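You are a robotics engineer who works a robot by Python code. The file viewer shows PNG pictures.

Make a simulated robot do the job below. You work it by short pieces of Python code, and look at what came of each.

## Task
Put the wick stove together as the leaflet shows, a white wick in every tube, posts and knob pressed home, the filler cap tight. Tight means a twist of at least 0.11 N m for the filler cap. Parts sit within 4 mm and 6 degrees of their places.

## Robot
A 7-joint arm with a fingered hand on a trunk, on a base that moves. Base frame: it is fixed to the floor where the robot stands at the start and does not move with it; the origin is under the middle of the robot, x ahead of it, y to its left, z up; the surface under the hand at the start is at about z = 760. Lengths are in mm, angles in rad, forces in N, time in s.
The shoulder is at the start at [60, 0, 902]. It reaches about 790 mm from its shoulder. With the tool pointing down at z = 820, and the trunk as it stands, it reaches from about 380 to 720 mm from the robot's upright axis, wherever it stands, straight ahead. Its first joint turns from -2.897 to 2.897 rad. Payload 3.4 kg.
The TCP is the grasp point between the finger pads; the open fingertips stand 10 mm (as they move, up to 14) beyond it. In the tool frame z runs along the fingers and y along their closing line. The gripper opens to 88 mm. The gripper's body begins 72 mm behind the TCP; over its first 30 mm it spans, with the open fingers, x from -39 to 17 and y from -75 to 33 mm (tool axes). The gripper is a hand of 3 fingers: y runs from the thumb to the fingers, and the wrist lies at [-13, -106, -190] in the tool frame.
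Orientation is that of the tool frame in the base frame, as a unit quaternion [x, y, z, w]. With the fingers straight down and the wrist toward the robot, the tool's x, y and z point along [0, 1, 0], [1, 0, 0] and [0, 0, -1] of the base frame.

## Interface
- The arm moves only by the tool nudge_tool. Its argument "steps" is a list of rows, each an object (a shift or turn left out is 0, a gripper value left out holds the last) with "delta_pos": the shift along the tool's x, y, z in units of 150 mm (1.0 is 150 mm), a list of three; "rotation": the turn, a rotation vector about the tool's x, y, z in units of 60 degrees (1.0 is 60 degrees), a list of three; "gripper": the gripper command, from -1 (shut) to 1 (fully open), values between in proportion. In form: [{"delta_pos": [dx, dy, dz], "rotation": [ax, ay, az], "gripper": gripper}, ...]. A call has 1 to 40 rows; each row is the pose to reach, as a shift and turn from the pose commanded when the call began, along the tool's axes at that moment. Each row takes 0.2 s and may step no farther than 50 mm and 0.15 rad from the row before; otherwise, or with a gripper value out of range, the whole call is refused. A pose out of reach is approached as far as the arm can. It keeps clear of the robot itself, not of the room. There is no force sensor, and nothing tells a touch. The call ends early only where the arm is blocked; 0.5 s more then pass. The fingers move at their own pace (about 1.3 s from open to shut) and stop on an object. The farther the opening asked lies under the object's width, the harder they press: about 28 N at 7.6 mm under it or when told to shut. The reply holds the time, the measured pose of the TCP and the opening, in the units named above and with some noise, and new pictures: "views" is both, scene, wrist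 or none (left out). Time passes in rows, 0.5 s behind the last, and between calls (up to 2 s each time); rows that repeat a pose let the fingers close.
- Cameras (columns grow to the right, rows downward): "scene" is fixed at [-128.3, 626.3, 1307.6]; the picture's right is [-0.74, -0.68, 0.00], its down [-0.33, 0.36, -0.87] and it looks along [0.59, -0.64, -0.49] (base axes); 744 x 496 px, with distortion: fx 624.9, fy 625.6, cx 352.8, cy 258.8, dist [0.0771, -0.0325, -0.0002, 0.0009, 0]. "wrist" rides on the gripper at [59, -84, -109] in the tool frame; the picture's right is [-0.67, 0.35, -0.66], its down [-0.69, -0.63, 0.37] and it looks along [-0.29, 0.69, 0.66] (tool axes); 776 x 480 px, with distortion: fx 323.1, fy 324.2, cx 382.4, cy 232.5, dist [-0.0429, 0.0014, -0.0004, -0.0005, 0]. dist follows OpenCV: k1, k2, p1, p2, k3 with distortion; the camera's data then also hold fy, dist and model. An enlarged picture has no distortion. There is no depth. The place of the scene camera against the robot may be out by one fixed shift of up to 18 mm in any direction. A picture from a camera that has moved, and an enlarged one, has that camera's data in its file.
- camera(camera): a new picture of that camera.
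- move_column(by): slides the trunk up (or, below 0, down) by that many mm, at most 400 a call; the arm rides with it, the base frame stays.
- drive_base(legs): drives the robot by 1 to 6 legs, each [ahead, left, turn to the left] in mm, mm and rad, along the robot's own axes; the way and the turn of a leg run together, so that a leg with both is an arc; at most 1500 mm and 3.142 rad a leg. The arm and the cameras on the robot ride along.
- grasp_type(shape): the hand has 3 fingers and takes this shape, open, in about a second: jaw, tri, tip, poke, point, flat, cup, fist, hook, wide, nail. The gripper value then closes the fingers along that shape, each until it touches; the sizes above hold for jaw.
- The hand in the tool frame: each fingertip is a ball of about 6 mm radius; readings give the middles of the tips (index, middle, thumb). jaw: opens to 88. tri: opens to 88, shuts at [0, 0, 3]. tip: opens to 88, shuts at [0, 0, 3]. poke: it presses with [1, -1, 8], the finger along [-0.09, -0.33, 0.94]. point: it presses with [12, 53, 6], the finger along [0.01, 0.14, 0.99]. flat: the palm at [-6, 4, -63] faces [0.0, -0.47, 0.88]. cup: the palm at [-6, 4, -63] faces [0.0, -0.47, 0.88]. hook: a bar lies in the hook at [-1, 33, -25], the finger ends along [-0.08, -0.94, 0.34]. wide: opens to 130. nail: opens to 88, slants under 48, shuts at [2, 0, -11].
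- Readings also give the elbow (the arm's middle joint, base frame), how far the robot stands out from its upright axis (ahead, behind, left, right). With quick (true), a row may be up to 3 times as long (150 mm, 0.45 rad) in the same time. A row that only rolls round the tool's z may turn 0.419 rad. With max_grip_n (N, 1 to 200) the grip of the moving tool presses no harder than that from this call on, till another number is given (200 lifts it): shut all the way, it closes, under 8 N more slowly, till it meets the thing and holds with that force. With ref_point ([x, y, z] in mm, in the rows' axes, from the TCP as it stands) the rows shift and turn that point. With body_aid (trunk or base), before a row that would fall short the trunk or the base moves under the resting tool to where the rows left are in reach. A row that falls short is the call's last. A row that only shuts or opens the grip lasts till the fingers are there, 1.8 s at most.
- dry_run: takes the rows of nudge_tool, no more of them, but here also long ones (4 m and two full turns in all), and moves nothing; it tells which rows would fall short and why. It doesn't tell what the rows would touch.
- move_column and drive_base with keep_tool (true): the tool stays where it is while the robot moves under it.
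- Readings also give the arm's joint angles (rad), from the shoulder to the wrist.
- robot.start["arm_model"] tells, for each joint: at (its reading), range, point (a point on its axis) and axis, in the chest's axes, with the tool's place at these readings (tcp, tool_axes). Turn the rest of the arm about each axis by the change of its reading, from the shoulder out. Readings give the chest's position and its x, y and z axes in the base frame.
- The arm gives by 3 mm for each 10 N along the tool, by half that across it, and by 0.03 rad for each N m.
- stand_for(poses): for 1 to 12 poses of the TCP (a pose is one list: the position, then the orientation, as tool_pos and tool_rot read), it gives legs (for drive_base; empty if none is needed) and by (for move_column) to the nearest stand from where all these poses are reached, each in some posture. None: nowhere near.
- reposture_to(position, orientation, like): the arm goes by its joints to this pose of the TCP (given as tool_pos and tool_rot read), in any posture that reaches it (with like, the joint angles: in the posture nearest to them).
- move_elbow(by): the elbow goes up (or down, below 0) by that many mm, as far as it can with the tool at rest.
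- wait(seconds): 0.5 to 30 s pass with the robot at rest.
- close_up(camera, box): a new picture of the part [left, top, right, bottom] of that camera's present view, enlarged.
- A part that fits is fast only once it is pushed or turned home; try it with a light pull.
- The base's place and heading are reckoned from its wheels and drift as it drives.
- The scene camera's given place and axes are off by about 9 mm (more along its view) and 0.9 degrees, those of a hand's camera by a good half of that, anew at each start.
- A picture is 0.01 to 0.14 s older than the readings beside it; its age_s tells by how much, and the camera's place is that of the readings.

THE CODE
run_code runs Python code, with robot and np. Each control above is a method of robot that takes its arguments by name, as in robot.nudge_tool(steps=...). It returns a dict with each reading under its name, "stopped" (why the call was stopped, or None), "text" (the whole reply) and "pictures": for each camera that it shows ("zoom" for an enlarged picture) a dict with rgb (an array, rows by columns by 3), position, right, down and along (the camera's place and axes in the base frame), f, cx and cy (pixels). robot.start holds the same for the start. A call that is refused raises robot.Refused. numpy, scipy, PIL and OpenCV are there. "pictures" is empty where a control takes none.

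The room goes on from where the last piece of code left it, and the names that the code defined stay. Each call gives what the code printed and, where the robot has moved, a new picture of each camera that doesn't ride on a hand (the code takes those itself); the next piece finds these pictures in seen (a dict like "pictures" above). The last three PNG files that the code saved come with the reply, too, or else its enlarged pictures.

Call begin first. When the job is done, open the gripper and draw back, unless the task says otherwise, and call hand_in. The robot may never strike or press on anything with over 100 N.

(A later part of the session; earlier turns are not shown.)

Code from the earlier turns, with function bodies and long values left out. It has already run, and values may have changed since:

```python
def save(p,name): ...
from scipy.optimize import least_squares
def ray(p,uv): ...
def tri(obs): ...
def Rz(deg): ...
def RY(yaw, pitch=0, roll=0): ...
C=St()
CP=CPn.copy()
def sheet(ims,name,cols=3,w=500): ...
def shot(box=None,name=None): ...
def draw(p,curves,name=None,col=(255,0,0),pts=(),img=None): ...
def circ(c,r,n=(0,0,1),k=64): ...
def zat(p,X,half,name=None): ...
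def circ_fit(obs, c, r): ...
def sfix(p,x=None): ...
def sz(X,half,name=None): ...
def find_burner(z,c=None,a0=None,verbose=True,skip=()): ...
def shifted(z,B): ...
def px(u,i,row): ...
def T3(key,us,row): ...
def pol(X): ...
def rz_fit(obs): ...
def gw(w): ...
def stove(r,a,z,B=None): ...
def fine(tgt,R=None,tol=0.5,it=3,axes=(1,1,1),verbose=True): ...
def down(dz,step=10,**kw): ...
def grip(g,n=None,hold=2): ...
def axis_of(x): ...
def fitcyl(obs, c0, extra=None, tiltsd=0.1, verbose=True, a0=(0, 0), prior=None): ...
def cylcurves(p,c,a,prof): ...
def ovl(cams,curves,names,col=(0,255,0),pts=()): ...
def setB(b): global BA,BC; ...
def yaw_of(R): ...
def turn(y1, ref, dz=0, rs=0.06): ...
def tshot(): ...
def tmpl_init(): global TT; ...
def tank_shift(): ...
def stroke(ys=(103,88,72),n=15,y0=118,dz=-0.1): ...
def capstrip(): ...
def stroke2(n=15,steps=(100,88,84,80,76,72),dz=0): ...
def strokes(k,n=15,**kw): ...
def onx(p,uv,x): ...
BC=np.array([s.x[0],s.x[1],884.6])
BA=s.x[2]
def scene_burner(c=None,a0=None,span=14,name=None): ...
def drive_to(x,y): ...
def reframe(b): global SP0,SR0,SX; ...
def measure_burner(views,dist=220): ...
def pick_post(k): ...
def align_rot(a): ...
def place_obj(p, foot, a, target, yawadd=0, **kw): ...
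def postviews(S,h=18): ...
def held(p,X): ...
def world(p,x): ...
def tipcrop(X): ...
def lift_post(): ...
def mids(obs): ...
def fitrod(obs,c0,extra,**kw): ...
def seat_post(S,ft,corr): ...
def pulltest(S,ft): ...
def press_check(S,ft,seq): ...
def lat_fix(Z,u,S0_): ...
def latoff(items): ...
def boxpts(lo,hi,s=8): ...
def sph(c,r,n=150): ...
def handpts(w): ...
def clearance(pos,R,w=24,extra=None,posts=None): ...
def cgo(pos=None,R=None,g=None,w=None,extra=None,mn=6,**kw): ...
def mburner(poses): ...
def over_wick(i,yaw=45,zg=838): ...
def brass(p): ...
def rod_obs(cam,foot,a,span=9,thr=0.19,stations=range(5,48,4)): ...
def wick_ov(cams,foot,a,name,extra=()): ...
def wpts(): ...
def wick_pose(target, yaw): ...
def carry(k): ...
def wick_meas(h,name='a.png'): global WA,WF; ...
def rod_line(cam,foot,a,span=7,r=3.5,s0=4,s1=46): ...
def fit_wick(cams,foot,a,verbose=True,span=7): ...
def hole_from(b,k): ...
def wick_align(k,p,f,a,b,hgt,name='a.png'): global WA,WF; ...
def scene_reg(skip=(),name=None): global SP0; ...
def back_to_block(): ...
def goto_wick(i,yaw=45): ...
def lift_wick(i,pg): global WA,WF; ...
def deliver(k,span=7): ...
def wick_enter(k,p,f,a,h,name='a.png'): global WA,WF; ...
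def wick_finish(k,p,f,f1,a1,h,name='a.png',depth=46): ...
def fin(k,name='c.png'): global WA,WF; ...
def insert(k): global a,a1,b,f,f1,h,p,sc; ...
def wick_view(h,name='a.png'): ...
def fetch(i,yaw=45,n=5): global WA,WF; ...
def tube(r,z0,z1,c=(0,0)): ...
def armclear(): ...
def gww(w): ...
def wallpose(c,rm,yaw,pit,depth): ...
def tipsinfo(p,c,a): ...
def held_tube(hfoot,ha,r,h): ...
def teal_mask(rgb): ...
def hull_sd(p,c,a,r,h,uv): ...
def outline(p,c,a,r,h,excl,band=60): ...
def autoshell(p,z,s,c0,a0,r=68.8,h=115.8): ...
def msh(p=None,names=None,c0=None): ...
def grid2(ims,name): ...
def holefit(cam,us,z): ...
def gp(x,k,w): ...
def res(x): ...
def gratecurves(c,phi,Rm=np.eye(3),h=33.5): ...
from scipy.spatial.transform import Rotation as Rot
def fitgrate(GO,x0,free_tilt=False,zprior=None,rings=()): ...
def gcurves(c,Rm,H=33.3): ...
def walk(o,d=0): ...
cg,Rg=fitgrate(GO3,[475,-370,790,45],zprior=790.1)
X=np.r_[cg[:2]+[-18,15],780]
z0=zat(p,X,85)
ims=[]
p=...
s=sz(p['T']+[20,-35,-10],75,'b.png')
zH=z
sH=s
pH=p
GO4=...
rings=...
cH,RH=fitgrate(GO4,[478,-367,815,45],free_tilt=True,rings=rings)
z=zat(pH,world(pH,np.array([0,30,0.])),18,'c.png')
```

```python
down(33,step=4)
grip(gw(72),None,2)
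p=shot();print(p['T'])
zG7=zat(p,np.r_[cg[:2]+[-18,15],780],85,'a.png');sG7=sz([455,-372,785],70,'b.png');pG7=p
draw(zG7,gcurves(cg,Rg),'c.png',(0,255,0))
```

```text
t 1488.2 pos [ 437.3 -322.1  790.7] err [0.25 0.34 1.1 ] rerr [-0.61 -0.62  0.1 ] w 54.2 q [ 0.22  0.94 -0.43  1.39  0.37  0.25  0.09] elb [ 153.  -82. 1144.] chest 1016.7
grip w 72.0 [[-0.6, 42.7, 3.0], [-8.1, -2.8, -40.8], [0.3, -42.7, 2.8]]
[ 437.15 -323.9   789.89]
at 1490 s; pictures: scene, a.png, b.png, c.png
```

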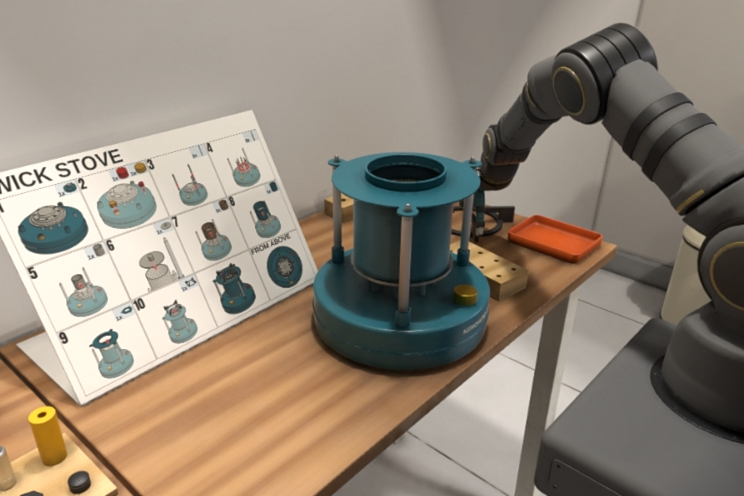

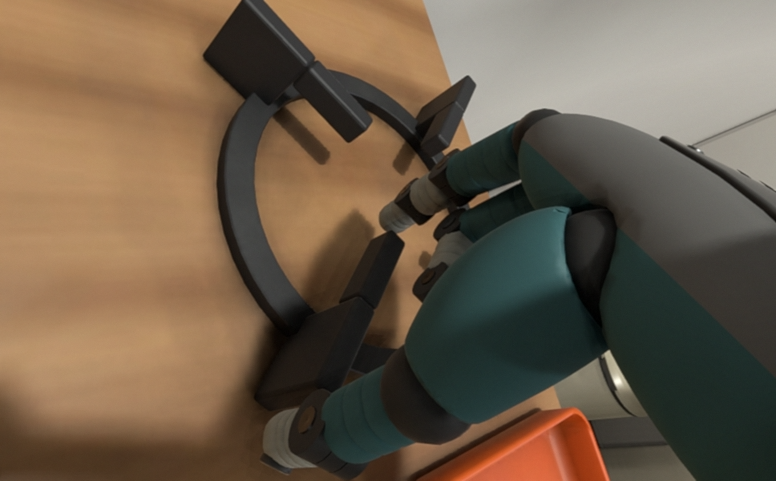

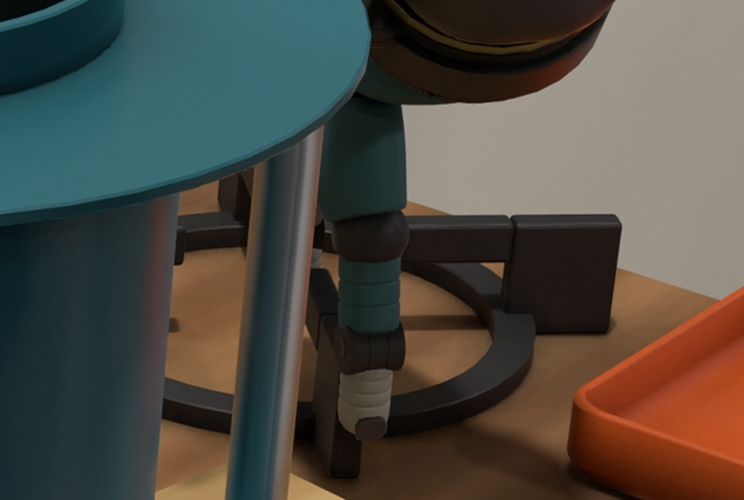

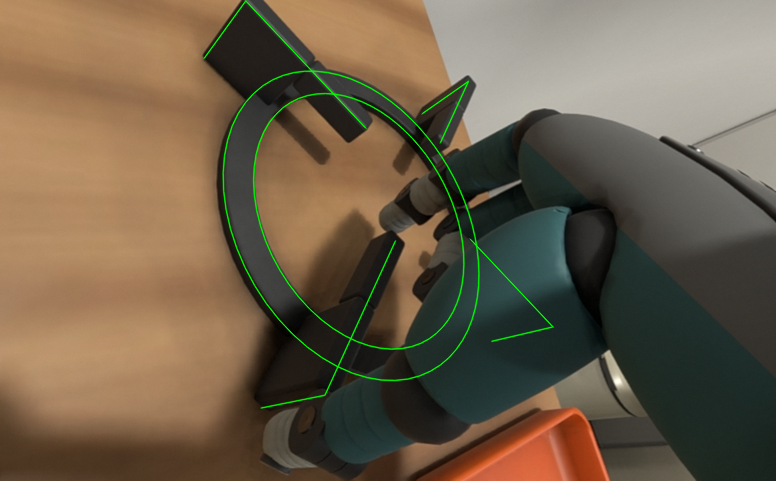

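```python
down(p['T'][2]-778.0,step=4,verbose=False);p=shot();print(p['T']);armclear()
grip(gw(47),17,3)
p=shot();print(p['T']-C.pos);X=np.r_[cg[:2]+[-18,15],780];z0=zat(p,X,85)
assert p['r']['width']>50
down(-40,step=4)
ims=[z0['rgb']]
for i in range(3):
    p=shot();z=zat(p,X+[0,0,35],85);ims.append(z['rgb']);print(p['T']-C.pos,p['r']['fingertips'],p['r']['t'])
    if i<2:robot.wait(seconds=2.5)
sheet(ims,'a.png',2,640);s=sz(p['T']+[20,-35,-10],75,'b.png');zH=z;sH=s;pH=p
z=zat(pH,world(pH,np.array([0,30,0.])),18,'c.png')
```

```text
[ 436.84 -324.34  777.28]
arm axis to posts [278, 238, 94]
grip w 49.6 [[0.1, 30.0, 3.0], [-7.6, -1.9, -49.7], [-0.1, -32.4, 1.8]]
[-0.9  -1.23 -0.49]
t 1497.6 pos [ 436.9 -322.6  818.3] err [-0.15 -0.16  0.59] rerr [-0.11 -0.04 -0.16] w 50.5 q [ 0.2   0.88 -0.45  1.39  0.35  0.32  0.1 ] elb [ 144.  -77. 1159.] chest 1016.7
[ 0.59 -0.49  1.05] [[-0.4, 29.7, 2.9], [-7.6, -1.9, -49.7], [0.1, -33.7, 3.3]] 1498.1
[ 0.59 -0.49  0.95] [[-0.4, 29.7, 2.9], [-7.6, -1.9, -49.7], [0.0, -34.0, 2.3]] 1501.1
[ 0.58 -0.49  0.94] [[-0.6, 29.8, 2.9], [-7.6, -1.9, -49.7], [0.0, -34.0, 2.3]] 1504.1
at 1504 s; pictures: scene, a.png, b.png, c.png
```

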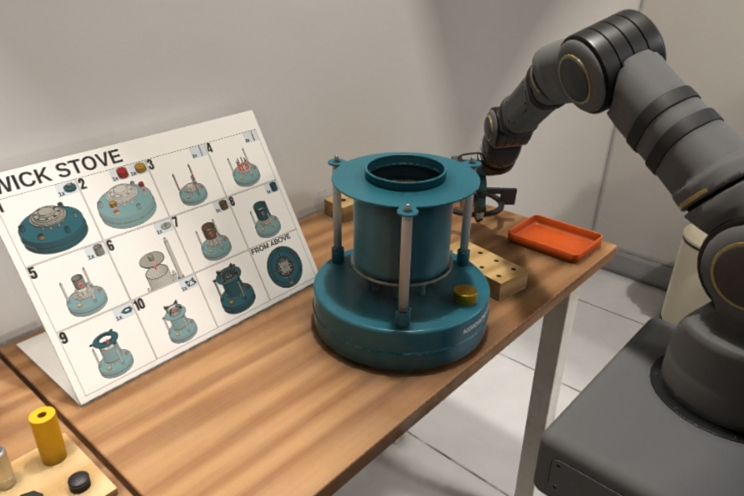

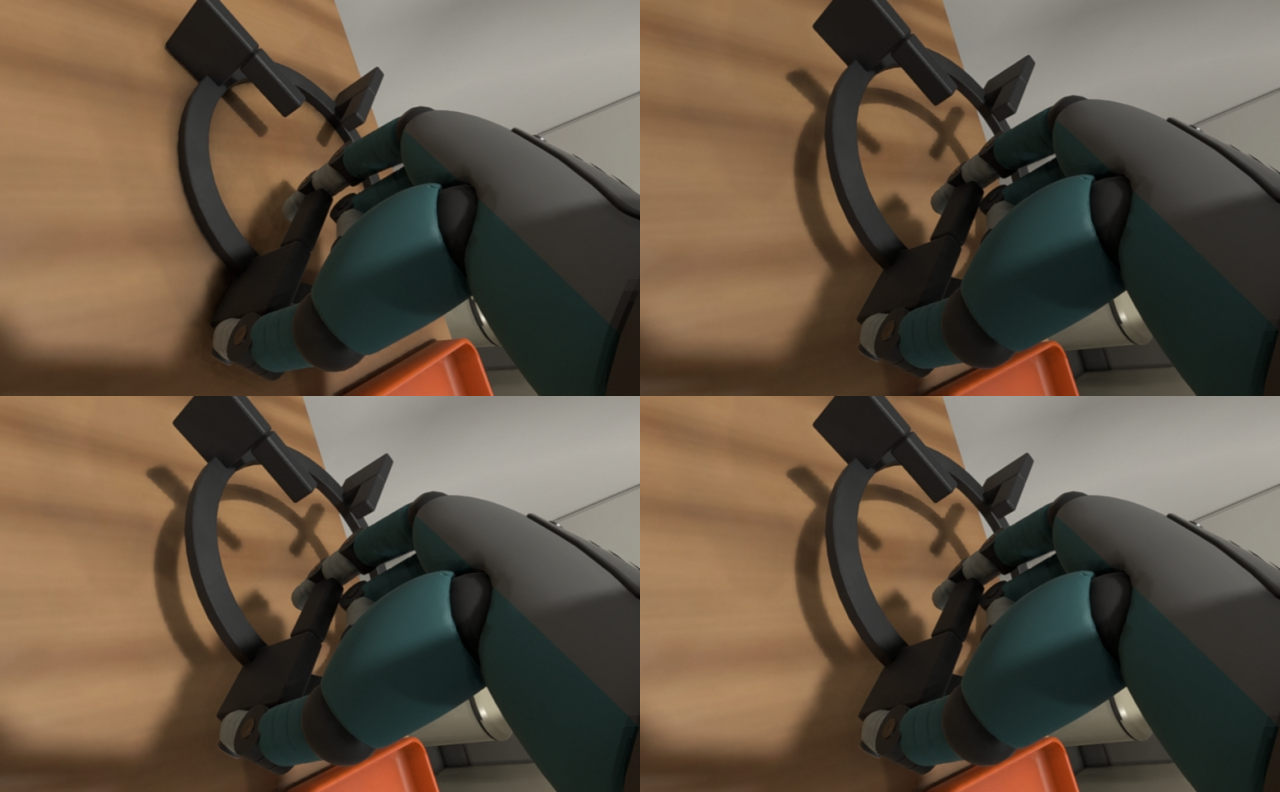

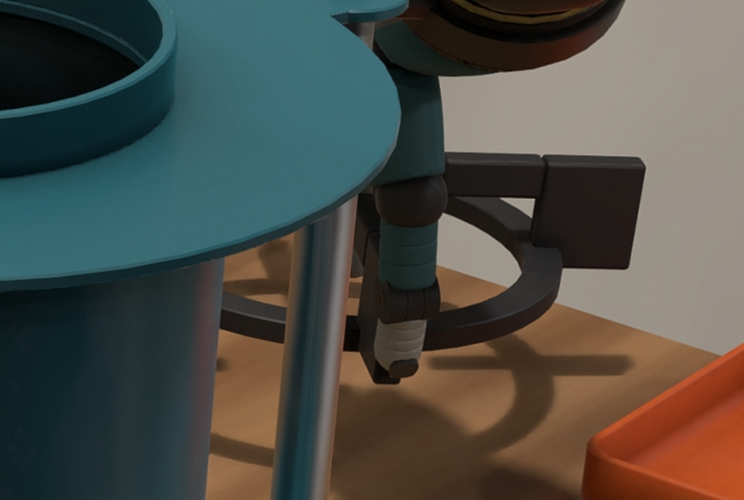

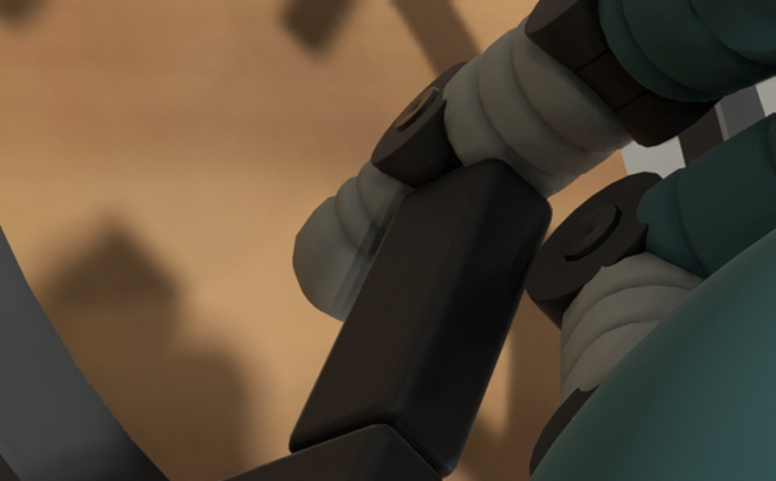

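```python
EX=np.vstack([tube(r_,-14,25,(0,60)) for r_ in (57,68,90)])
cgo(C.pos+[0,0,245],extra=EX,step=14,verbose=False);print(C.last['fingertips'])
p=shot();z0=zat(p,world(p,np.array([0,40,0.])),85)
R=RY(BA-22.5);tp=np.array([BC[0],BC[1],1062])-R@[0,60,0]
cgo(tp,R,extra=EX,step=14,rstep=0.04);print(C.last['fingertips'])
cgo(tp-[0,0,18],extra=EX,step=6)
p=shot(name='c.png');X=world(p,np.array([10,50,12.]));zH=zat(p,X,85,'a.png');sH=sz(X+[10,0,-5],85,'b.png');pH=p;print(C.last['fingertips'])
```

```text
[[0.9, 28.8, 2.7], [-7.6, -1.9, -49.7], [0.0, -34.0, 2.3]]
t 1515.6 pos [ 300.1  -12.7 1061.6] err [ 0.52 -1.54 -0.4 ] rerr [ 0.07  0.09 -0.15] w 50.4 q [-0.28 -0.32 -0.31  2.06  0.06  0.75 -0.25] elb [-112.  -38. 1274.] chest 1015.8
[[0.2, 29.5, 2.6], [-7.6, -1.9, -49.7], [0.0, -34.3, 3.5]]
t 1516.9 pos [ 300.4  -12.3 1043.2] err [ 0.82 -1.14 -0.8 ] rerr [ 0.07  0.09 -0.15] w 50.6 q [-0.28 -0.31 -0.32  2.11  0.07  0.7  -0.27] elb [-108.  -43. 1274.] chest 1015.8
[[0.2, 29.5, 2.6], [-7.6, -1.9, -49.7], [0.0, -34.3, 3.5]]
at 1517 s; pictures: scene, c.png, a.png, b.png
```

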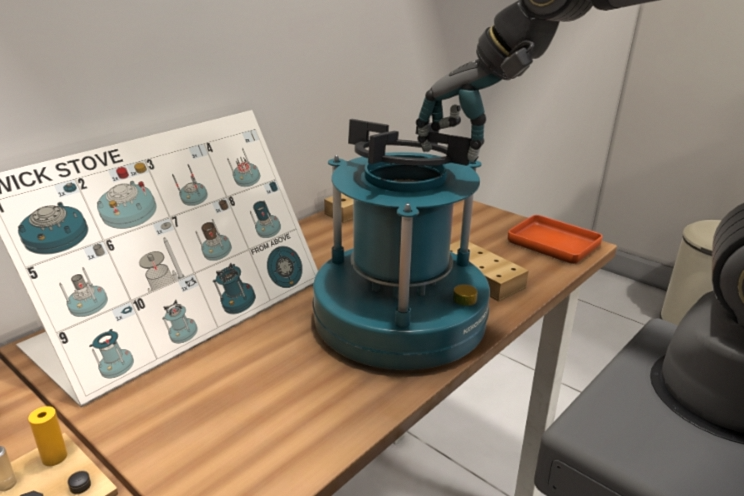

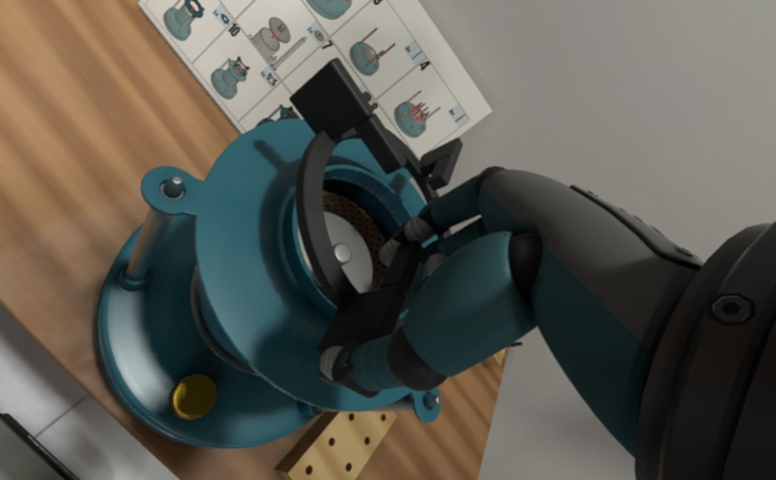

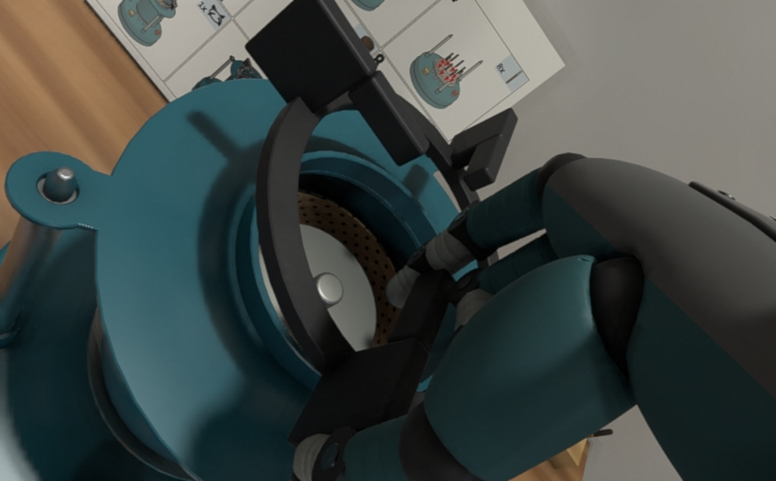

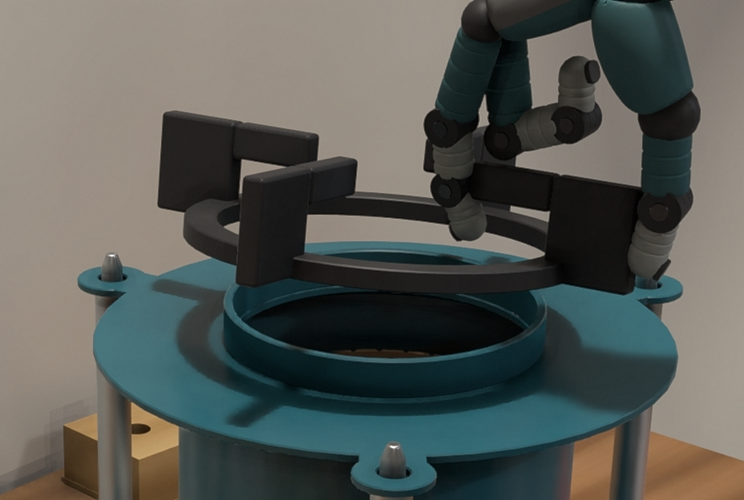

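```python
def fitgrate2(GO,rings,x0,fix=None):
    def Rm(x): return Rot.from_rotvec([-x[5],x[4],0]).as_matrix()@Rz(x[3])
    D0=dict(i=31,s=61,o=89.5,ro=67.5,ri=56.5,ht=28,hb=35);names=list(D0)
    def res(x):
        D=dict(zip(names,x[6:]));out=[];M=Rm(x);a=M[:,2]
        for cam,k,w,u in GO:
            o,d=ray(cam,u);v=x[:3]+M@Rz(90*k)@[D[w[0]],0,-D['hb'] if len(w)>1 else 0]-o;out+=list(v-d*(v@d))
        for cam,h,r,us in rings:
            c=x[:3]-a*D[h]
            for u in us:
                o,d=ray(cam,u);X=o+d*((c-o)@a)/(d@a);v=X-c;rad=np.linalg.norm(v);t=np.cross(a,v/rad);n=np.cross(d,t);n/=np.linalg.norm(n);out.append((rad-D[r])*abs(n@v/rad))
        out+=[(D[n]-(fix or D0)[n])*(5 if fix else 0.15) for n in names]
        return np.array(out)
    f=least_squares(res,np.r_[x0,0,0,[D0[n] for n in names]],loss='soft_l1',f_scale=0.5,x_scale='jac');x=f.x;D=dict(zip(names,x[6:].round(2)))
    M=Rm(x);print('top',x[:3],'foot',x[:3]-M[:,2]*D['hb'],'phi %.2f'%x[3],'tilt',np.degrees(x[4:6]),{k:float(v) for k,v in D.items()},'rms %.2f max %.2f'%(np.sqrt(np.mean(f.fun**2)),np.abs(f.fun).max()))
    return x[:3],M,D
def gcurves2(c,M,D):
    n=M[:,2];out=[circ(c-n*D['ht'],D['ro'],n),circ(c-n*D['ht'],D['ri'],n),circ(c-n*D['hb'],D['ro'],n)]
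    for k in range(4):
        u=M@Rz(90*k)@[1,0,0.];out.append([c+u*D['i'],c+u*D['o'],c+u*D['o']-n*D['hb']])
    return out
GO5=[(sH,3,'o',(166,113)),(sH,3,'s',(237,123)),(sH,3,'i',(316,135)),(sH,0,'o',(254,179)),(sH,0,'s',(308,168)),(sH,0,'i',(346,159)),(sH,1,'s',(556,175)),(sH,1,'i',(474,166)),(sH,1,'o',(641,188)),
(sH,0,'ob',(247,284)),(sH,3,'ob',(160,206)),
(zH,0,'s',(378,66)),(zH,0,'i',(423,148)),(zH,3,'o',(514,112)),(zH,3,'i',(485,180)),(zH,1,'s',(420,343)),(zH,1,'i',(446,276))]
rings=[(sH,'ht','ro',[(184,220),(205,239),(330,264),(420,272),(500,271),(340,194),(410,197)]),(sH,'hb','ro',[(184,236),(205,256),(330,286),(420,293),(500,292)]),
(sH,'ht','ri',[(215,218),(330,257),(420,264),(500,263),(340,199),(410,203)]),
(zH,'hb','ro',[(255,195),(262,150),(262,255),(285,320),(310,360)]),(zH,'ht','ri',[(298,200),(303,155),(303,250),(325,310),(350,345)]),(zH,'ht','ro',[(266,195),(274,145),(273,255),(296,320)])]
cH,MH,DG=fitgrate2(GO5,rings,[358,0,1058,100])
obsC=[(sH,'c',0,54.3,[(223,305),(245,335),(300,353),(385,362),(470,352),(525,331),(547,305),(380,251)]),(zH,'c',0,54.3,[(236,240),(245,290),(275,345),(320,151),(370,160),(415,195)])]
cC,_,_=fitcyl(obsC,[BC[0],BC[1],1006],tiltsd=0.0003)
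ovl([zH,sH],gcurves2(cH,MH,DG)+[circ(cC,54.3)],['a.png','b.png'])
```

```text
top [ 360.99   -3.95 1058.8 ] foot [ 359.35    1.14 1026.47] phi 99.85 tilt [ 2.87 -8.95] {'i': 30.34, 's': 59.83, 'o': 89.19, 'ro': 67.53, 'ri': 56.79, 'ht': 26.72, 'hb': 32.77} rms 0.59 max 2.09
top [ 354.68    4.3  1008.93] tilt deg [ 0. -0.] {} rms mm 1.33 max 3.45
at 1517 s; pictures: a.png, b.png
```

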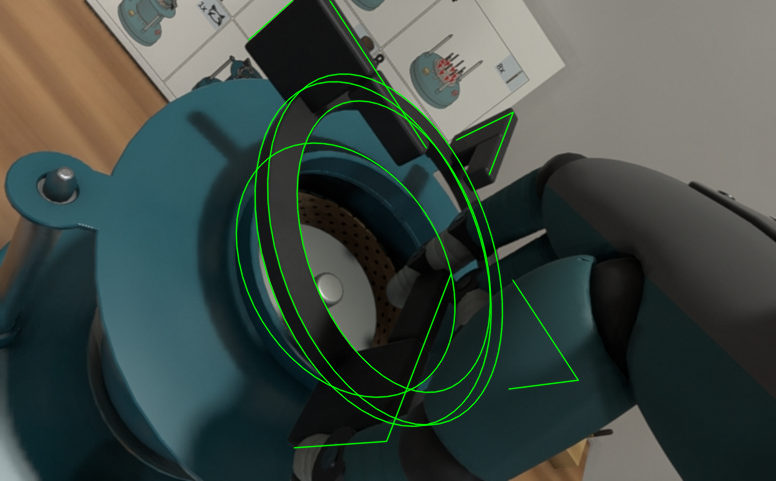

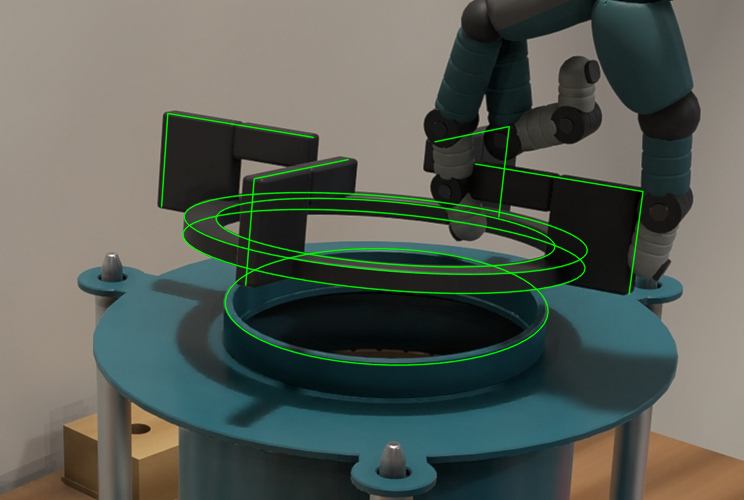

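```python
foot=cH-MH[:,2]*DG['hb'];hF=held(pH,foot);hM=pH['TR'].T@MH
place_obj(pH,foot,MH[:,2],[BC[0]+0.5,BC[1],1016],yawadd=0.5,step=4,rstep=0.02)
p=shot();ft=world(p,hF);M=p['TR']@hM;X=ft+[0,0,12];zH=zat(p,X-[15,0,0],80,'a.png');sH=sz(X,80,'b.png');pH=p;print(ft,C.last['fingertips'])
im1=draw(zH,gcurves2(ft+M[:,2]*DG['hb'],M,DG)+[circ([BC[0],BC[1],1006],54.3)],None,(0,255,0));im2=draw(sH,gcurves2(ft+M[:,2]*DG['hb'],M,DG)+[circ([BC[0],BC[1],1006],54.3)],None,(0,255,0));grid2([im1,im2],'c.png')
```

```text
t 1519.9 pos [ 297.5  -11.  1033.1] err [-1.07 -0.51  0.62] rerr [ 0.01 -0.12 -0.2 ] w 49.9 q [-0.2  -0.34 -0.16  2.19 -0.15  0.61 -0.11] elb [-121.  -36. 1275.] chest 1015.8
[ 357.29    0.01 1017.09] [[1.0, 29.9, 3.2], [-7.6, -1.9, -49.7], [-0.3, -33.9, 1.9]]
500 776
at 1520 s; pictures: scene, a.png, b.png, c.png
```

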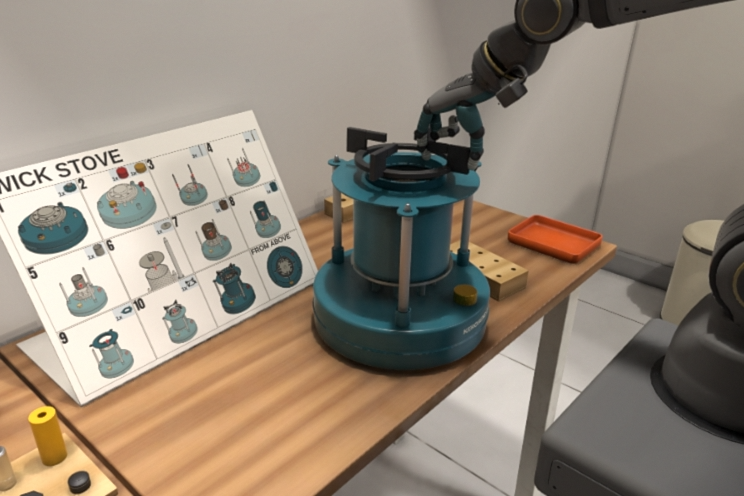

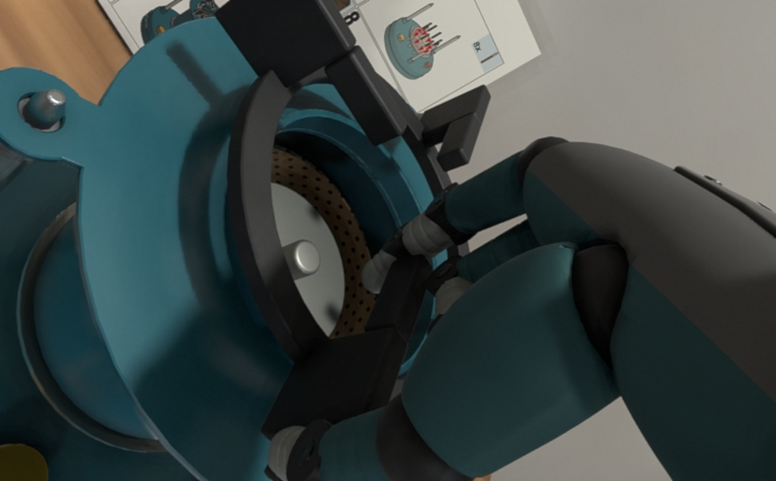

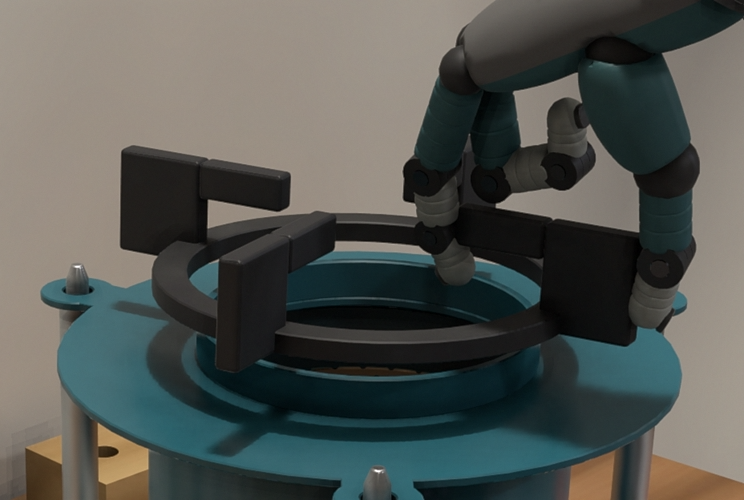

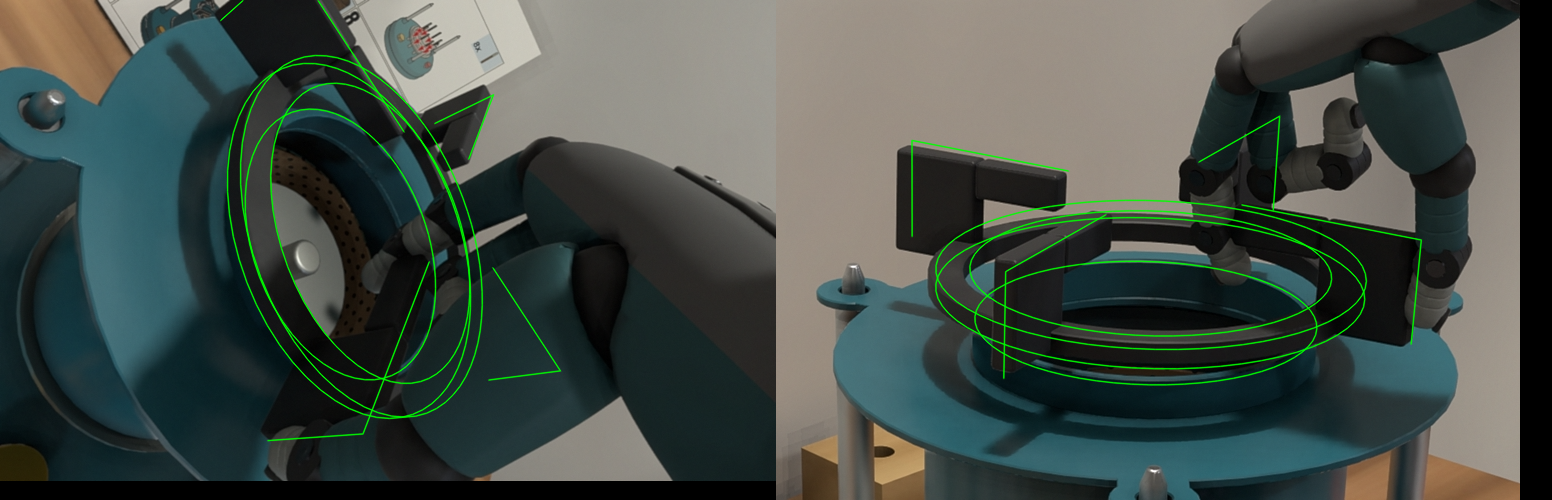

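```python
GO6=[(sH,3,'o',(126,148)),(sH,3,'s',(204,159)),(sH,3,'i',(288,173)),(sH,0,'o',(232,259)),(sH,0,'s',(285,235)),(sH,0,'i',(324,213)),(sH,1,'s',(552,221)),(sH,1,'i',(464,208)),(sH,1,'o',(638,236)),
(sH,0,'ob',(227,372)),(sH,3,'ob',(123,248)),(sH,1,'ob',(631,343)),
(zH,0,'s',(356,49)),(zH,0,'i',(404,128)),(zH,3,'o',(488,88)),(zH,3,'i',(463,161)),(zH,1,'s',(402,333))]
rings=[(sH,'ht','ro',[(153,272),(175,300),(310,338),(380,343),(470,337),(520,325),(350,213),(290,215)]),(sH,'hb','ro',[(153,292),(185,324),(310,364),(380,369),(470,362),(525,346)]),
(sH,'ht','ri',[(187,267),(310,325),(380,329),(470,324),(350,222)]),
(zH,'hb','ro',[(227,175),(234,120),(234,245),(258,305),(285,350)]),(zH,'ht','ri',[(272,170),(280,118),(277,230),(297,285),(322,328)]),(zH,'ht','ro',[(241,172),(249,115),(248,240),(270,305)])]
cH,MH,D2=fitgrate2(GO6,rings,[358,0,1050,100])
ovl([zH,sH],gcurves2(cH,MH,D2),['a.png','b.png'],pts=[stove(111.4,t,1003.5) for t in (0,120,240)])
print(tri([(zH,(57,98)),(sH,(378,469))]),stove(111.4,120,1003.5))
```

```text
top [ 358.51    0.76 1048.88] foot [ 357.9     2.42 1015.39] phi 102.09 tilt [ 1.04 -2.83] {'i': 30.57, 's': 59.75, 'o': 89.22, 'ro': 67.69, 'ri': 56.97, 'ht': 26.76, 'hb': 33.54} rms 0.55 max 1.80
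(array([ 287.21,   83.67, 1002.94]), [0.47, 0.47]) [ 286.43   84.51 1003.5 ]
at 1520 s; pictures: a.png, b.png
```

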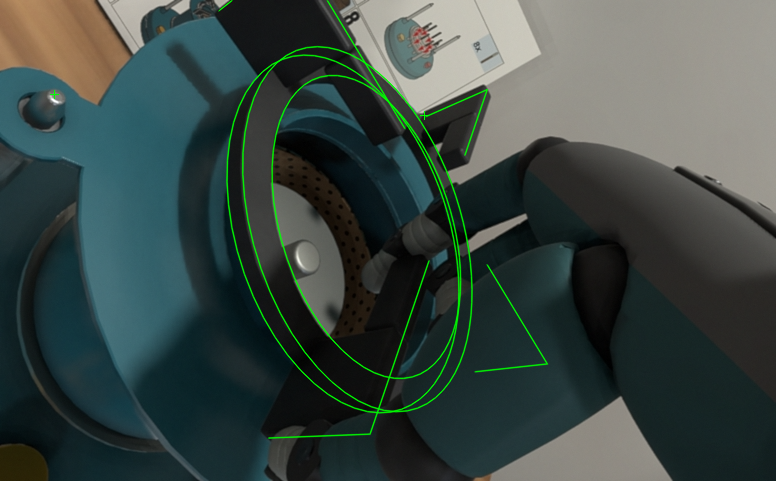

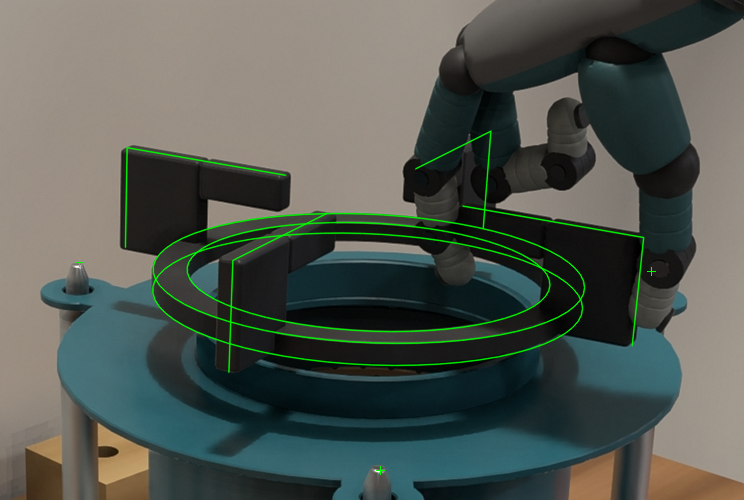

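```python
DG=D2;foot=cH-MH[:,2]*DG['hb'];hF=held(pH,foot);hM=pH['TR'].T@MH
place_obj(pH,foot,MH[:,2],[359.3,-1.1,1009],yawadd=-1.7,step=3,rstep=0.015)
p=shot();ft=world(p,hF);M=p['TR']@hM;X=ft+[0,0,12];zH=zat(p,X-[15,0,0],80,'a.png');sH=sz(X,80,'b.png');pH=p;print(ft,C.last['fingertips'])
im1=draw(zH,gcurves2(ft+M[:,2]*DG['hb'],M,DG),None,(0,255,0));im2=draw(sH,gcurves2(ft+M[:,2]*DG['hb'],M,DG),None,(0,255,0));grid2([im1,im2],'c.png')
```

```text
t 1521.8 pos [ 298.   -11.7 1025.2] err [-1.28 -0.36 -0.47] rerr [ 0.12 -0.06  0.14] w 49.9 q [-0.15 -0.34 -0.08  2.22 -0.25  0.57 -0.  ] elb [-119.  -29. 1274.] chest 1015.8
[ 359.84   -0.96 1007.8 ] [[1.0, 29.9, 3.2], [-7.6, -1.9, -49.7], [-0.3, -33.9, 1.9]]
500 776
at 1522 s; pictures: scene, a.png, b.png, c.png
```

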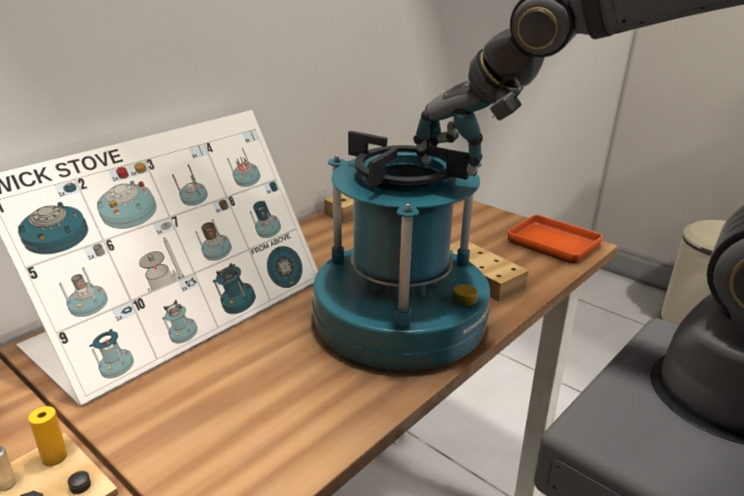

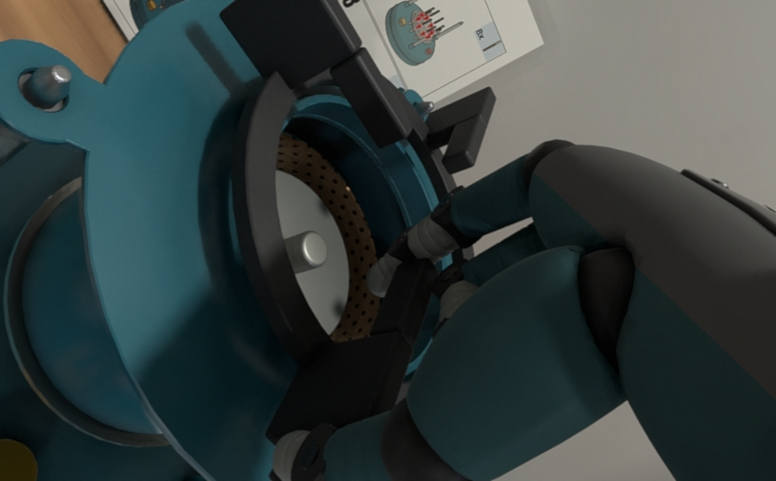

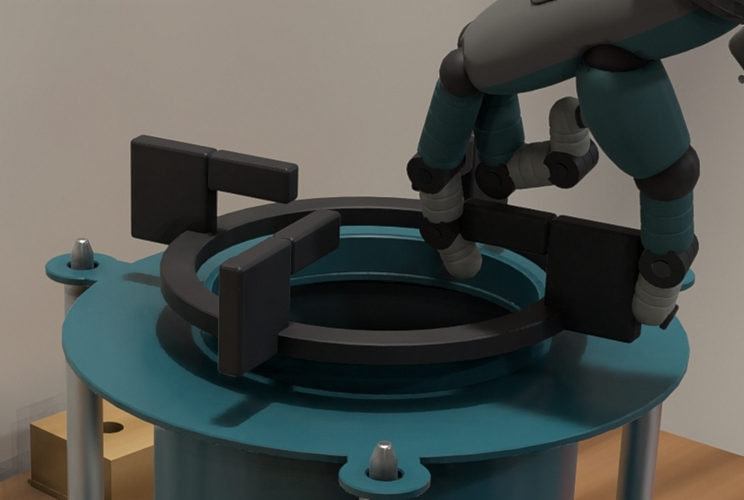

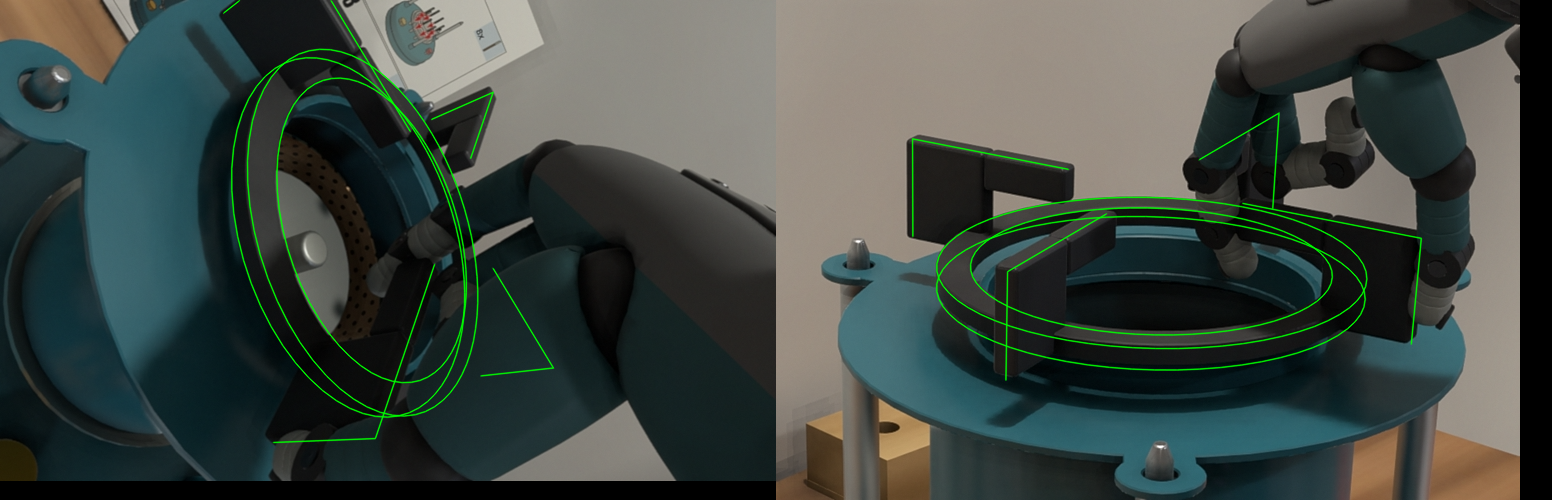

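```python
ims=[]
for dz in (4,4,4,2.5):
    down(dz,step=2.5,verbose=False);p=shot();print(round(C.pos[2],1),p['T']-C.pos,world(p,hF),p['r']['fingertips'])
    s=sz([BC[0],BC[1],1010],80);ims.append(s['rgb'])
    if (p['T']-C.pos)[2]>3:break
sheet(ims,'c.png',2,640);save(s,'b.png');z=zat(p,[345,0,1005],80,'a.png')
```

```text
1021.7 [ 0.48 -0.34 -0.06] [ 360.06   -0.17 1003.82] [[1.0, 29.9, 3.2], [-7.6, -1.9, -49.7], [-0.3, -33.9, 1.9]]
1017.7 [ 0.39 -0.34 -0.19] [359.97  -0.21 999.65] [[1.0, 29.9, 3.2], [-7.6, -1.9, -49.7], [-0.3, -33.9, 1.9]]
1013.7 [-0.29  0.28  0.22] [359.26   0.52 996.07] [[1.0, 29.9, 3.2], [-7.6, -1.9, -49.7], [-0.3, -33.9, 1.9]]
1011.2 [ 0.65 -0.33  0.82] [360.22  -0.1  994.2 ] [[1.0, 29.9, 3.2], [-7.6, -1.9, -49.7], [-0.3, -33.9, 1.9]]
at 1527 s; pictures: scene, c.png, b.png, a.png
```

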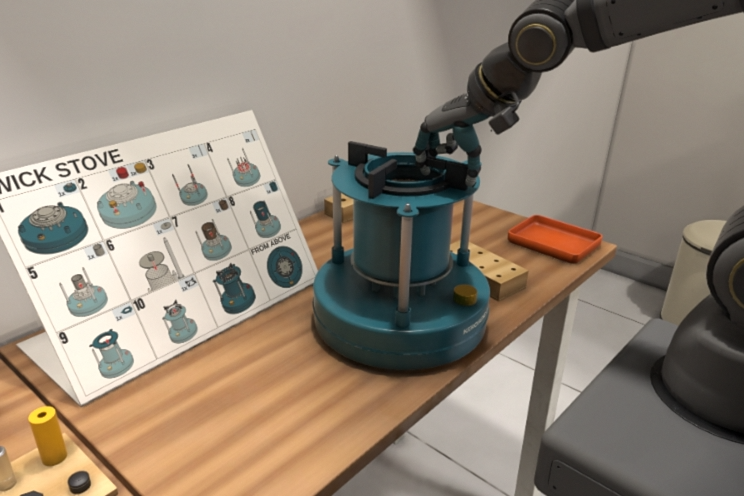

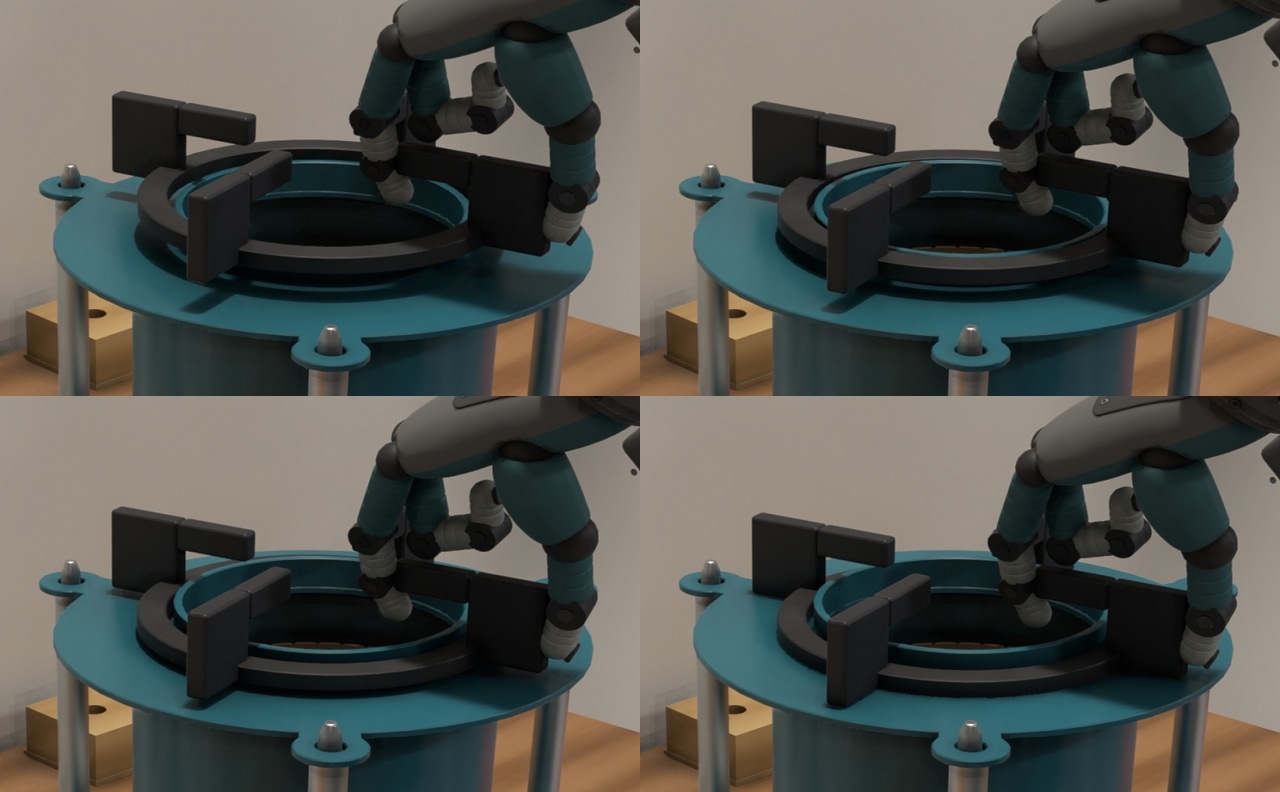

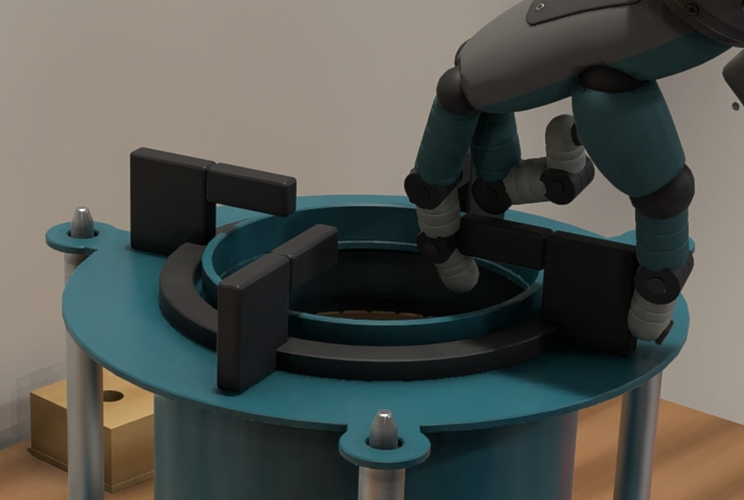

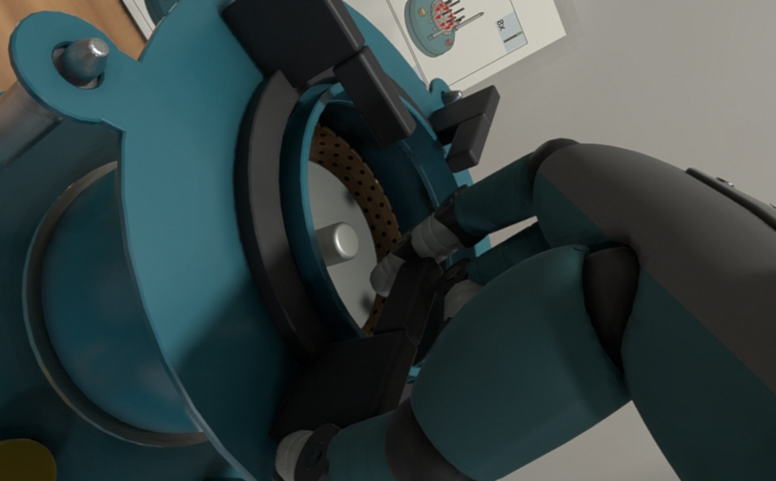

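```python
down(0.7,step=2,verbose=False)
grip(gw(78),None,2)
down(-30,step=5,verbose=False)
cgo(C.pos+[0,0,55],step=15,verbose=False)
cgo([375,-45,1100],RY(10),1.0,verbose=False)
p=shot(name='c.png');pF=p;zF=zat(p,[BC[0],BC[1],1000],110,'a.png');sF=sz([BC[0],BC[1],1005],80,'b.png')
```

```text
grip w 75.8 [[-0.2, 45.5, 3.5], [-8.3, -3.4, -39.8], [0.2, -44.4, 1.5]]
at 1534 s; pictures: scene, c.png, a.png, b.png
```

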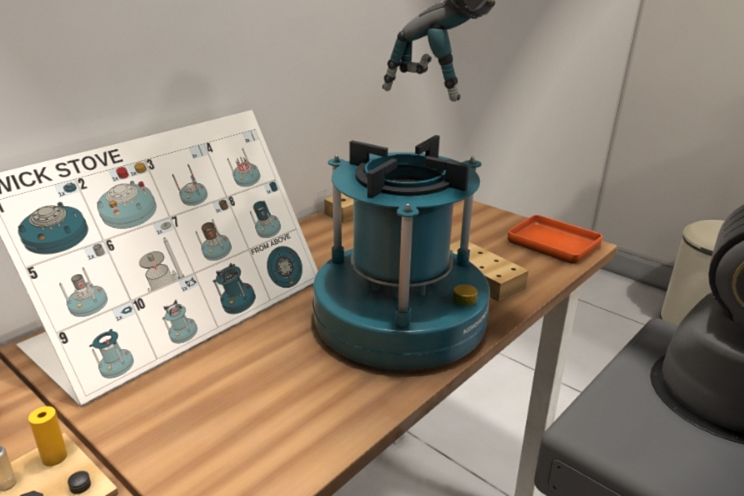

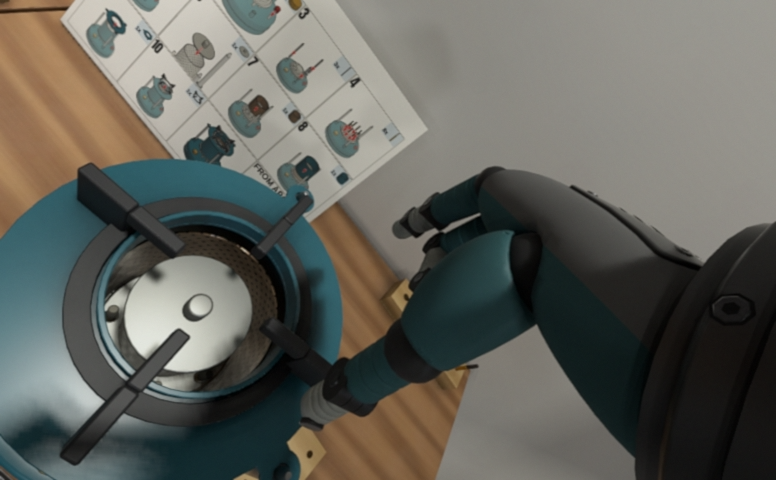

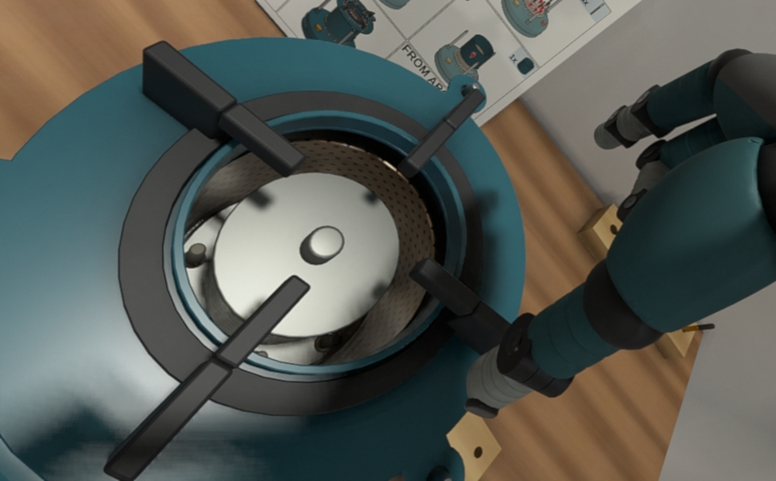

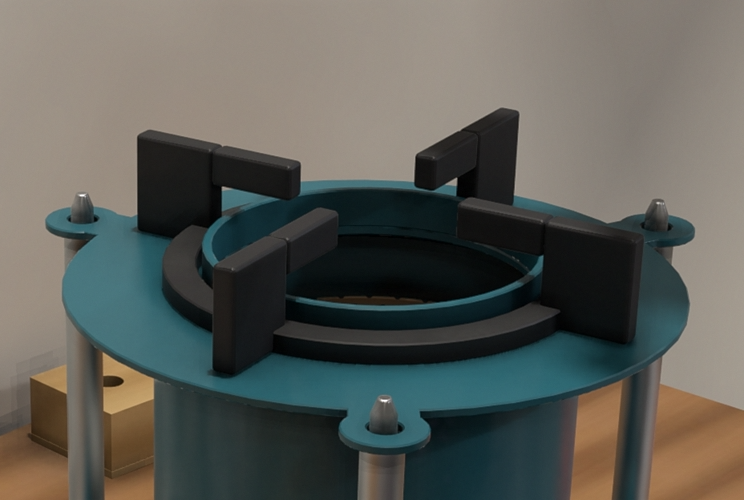

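```python
GO7=[(sF,3,'o',(143,133)),(sF,3,'s',(217,147)),(sF,3,'i',(297,163)),(sF,0,'o',(224,264)),(sF,0,'s',(280,236)),(sF,0,'i',(328,210)),(sF,1,'s',(548,218)),(sF,1,'i',(465,201)),(sF,1,'o',(639,237)),(sF,2,'o',(510,110)),(sF,2,'s',(470,131)),(sF,2,'i',(426,155)),
(zF,0,'o',(155,44)),(zF,0,'s',(229,106)),(zF,0,'i',(299,161)),(zF,3,'o',(479,93)),(zF,3,'s',(450,127)),(zF,3,'i',(411,171)),(zF,1,'i',(301,281)),(zF,1,'s',(223,363)),(zF,1,'o',(119,474)),(zF,2,'i',(425,262))]
cF2,MF,DF=fitgrate2(GO7,[],[358,0,1027,100])
print('want',BC[:2],BA-22.5+90)
R=RY(10,0)
tp=np.array([BC[0],BC[1],1330])-R@CP
cgo(tp,R)
p=shot();z=zat(p,[BC[0],BC[1],900],75,'a.png');z2=zat(p,[BC[0],BC[1],950],125,'b.png');pT=p
```

```text
top [ 358.84   -1.05 1027.8 ] foot [358.53  -0.8  992.8 ] phi 98.74 tilt [ 0.51 -0.42] {'i': 30.46, 's': 59.64, 'o': 88.72, 'ro': 67.5, 'ri': 56.5, 'ht': 28.0, 'hb': 35.0} rms 0.43 max 1.80
want [358.6   -0.35] 100.38
t 1536.3 pos [ 451.   -46.8 1219.5] err [-0.57 -2.93 -1.5 ] rerr [-0.09  0.07 -0.02] w 83.3 q [ 0.07  0.69 -0.37  0.25  0.51  1.6  -0.29] elb [ 124.  -46. 1195.] chest 1015.6
at 1537 s; pictures: scene, a.png, b.png
```

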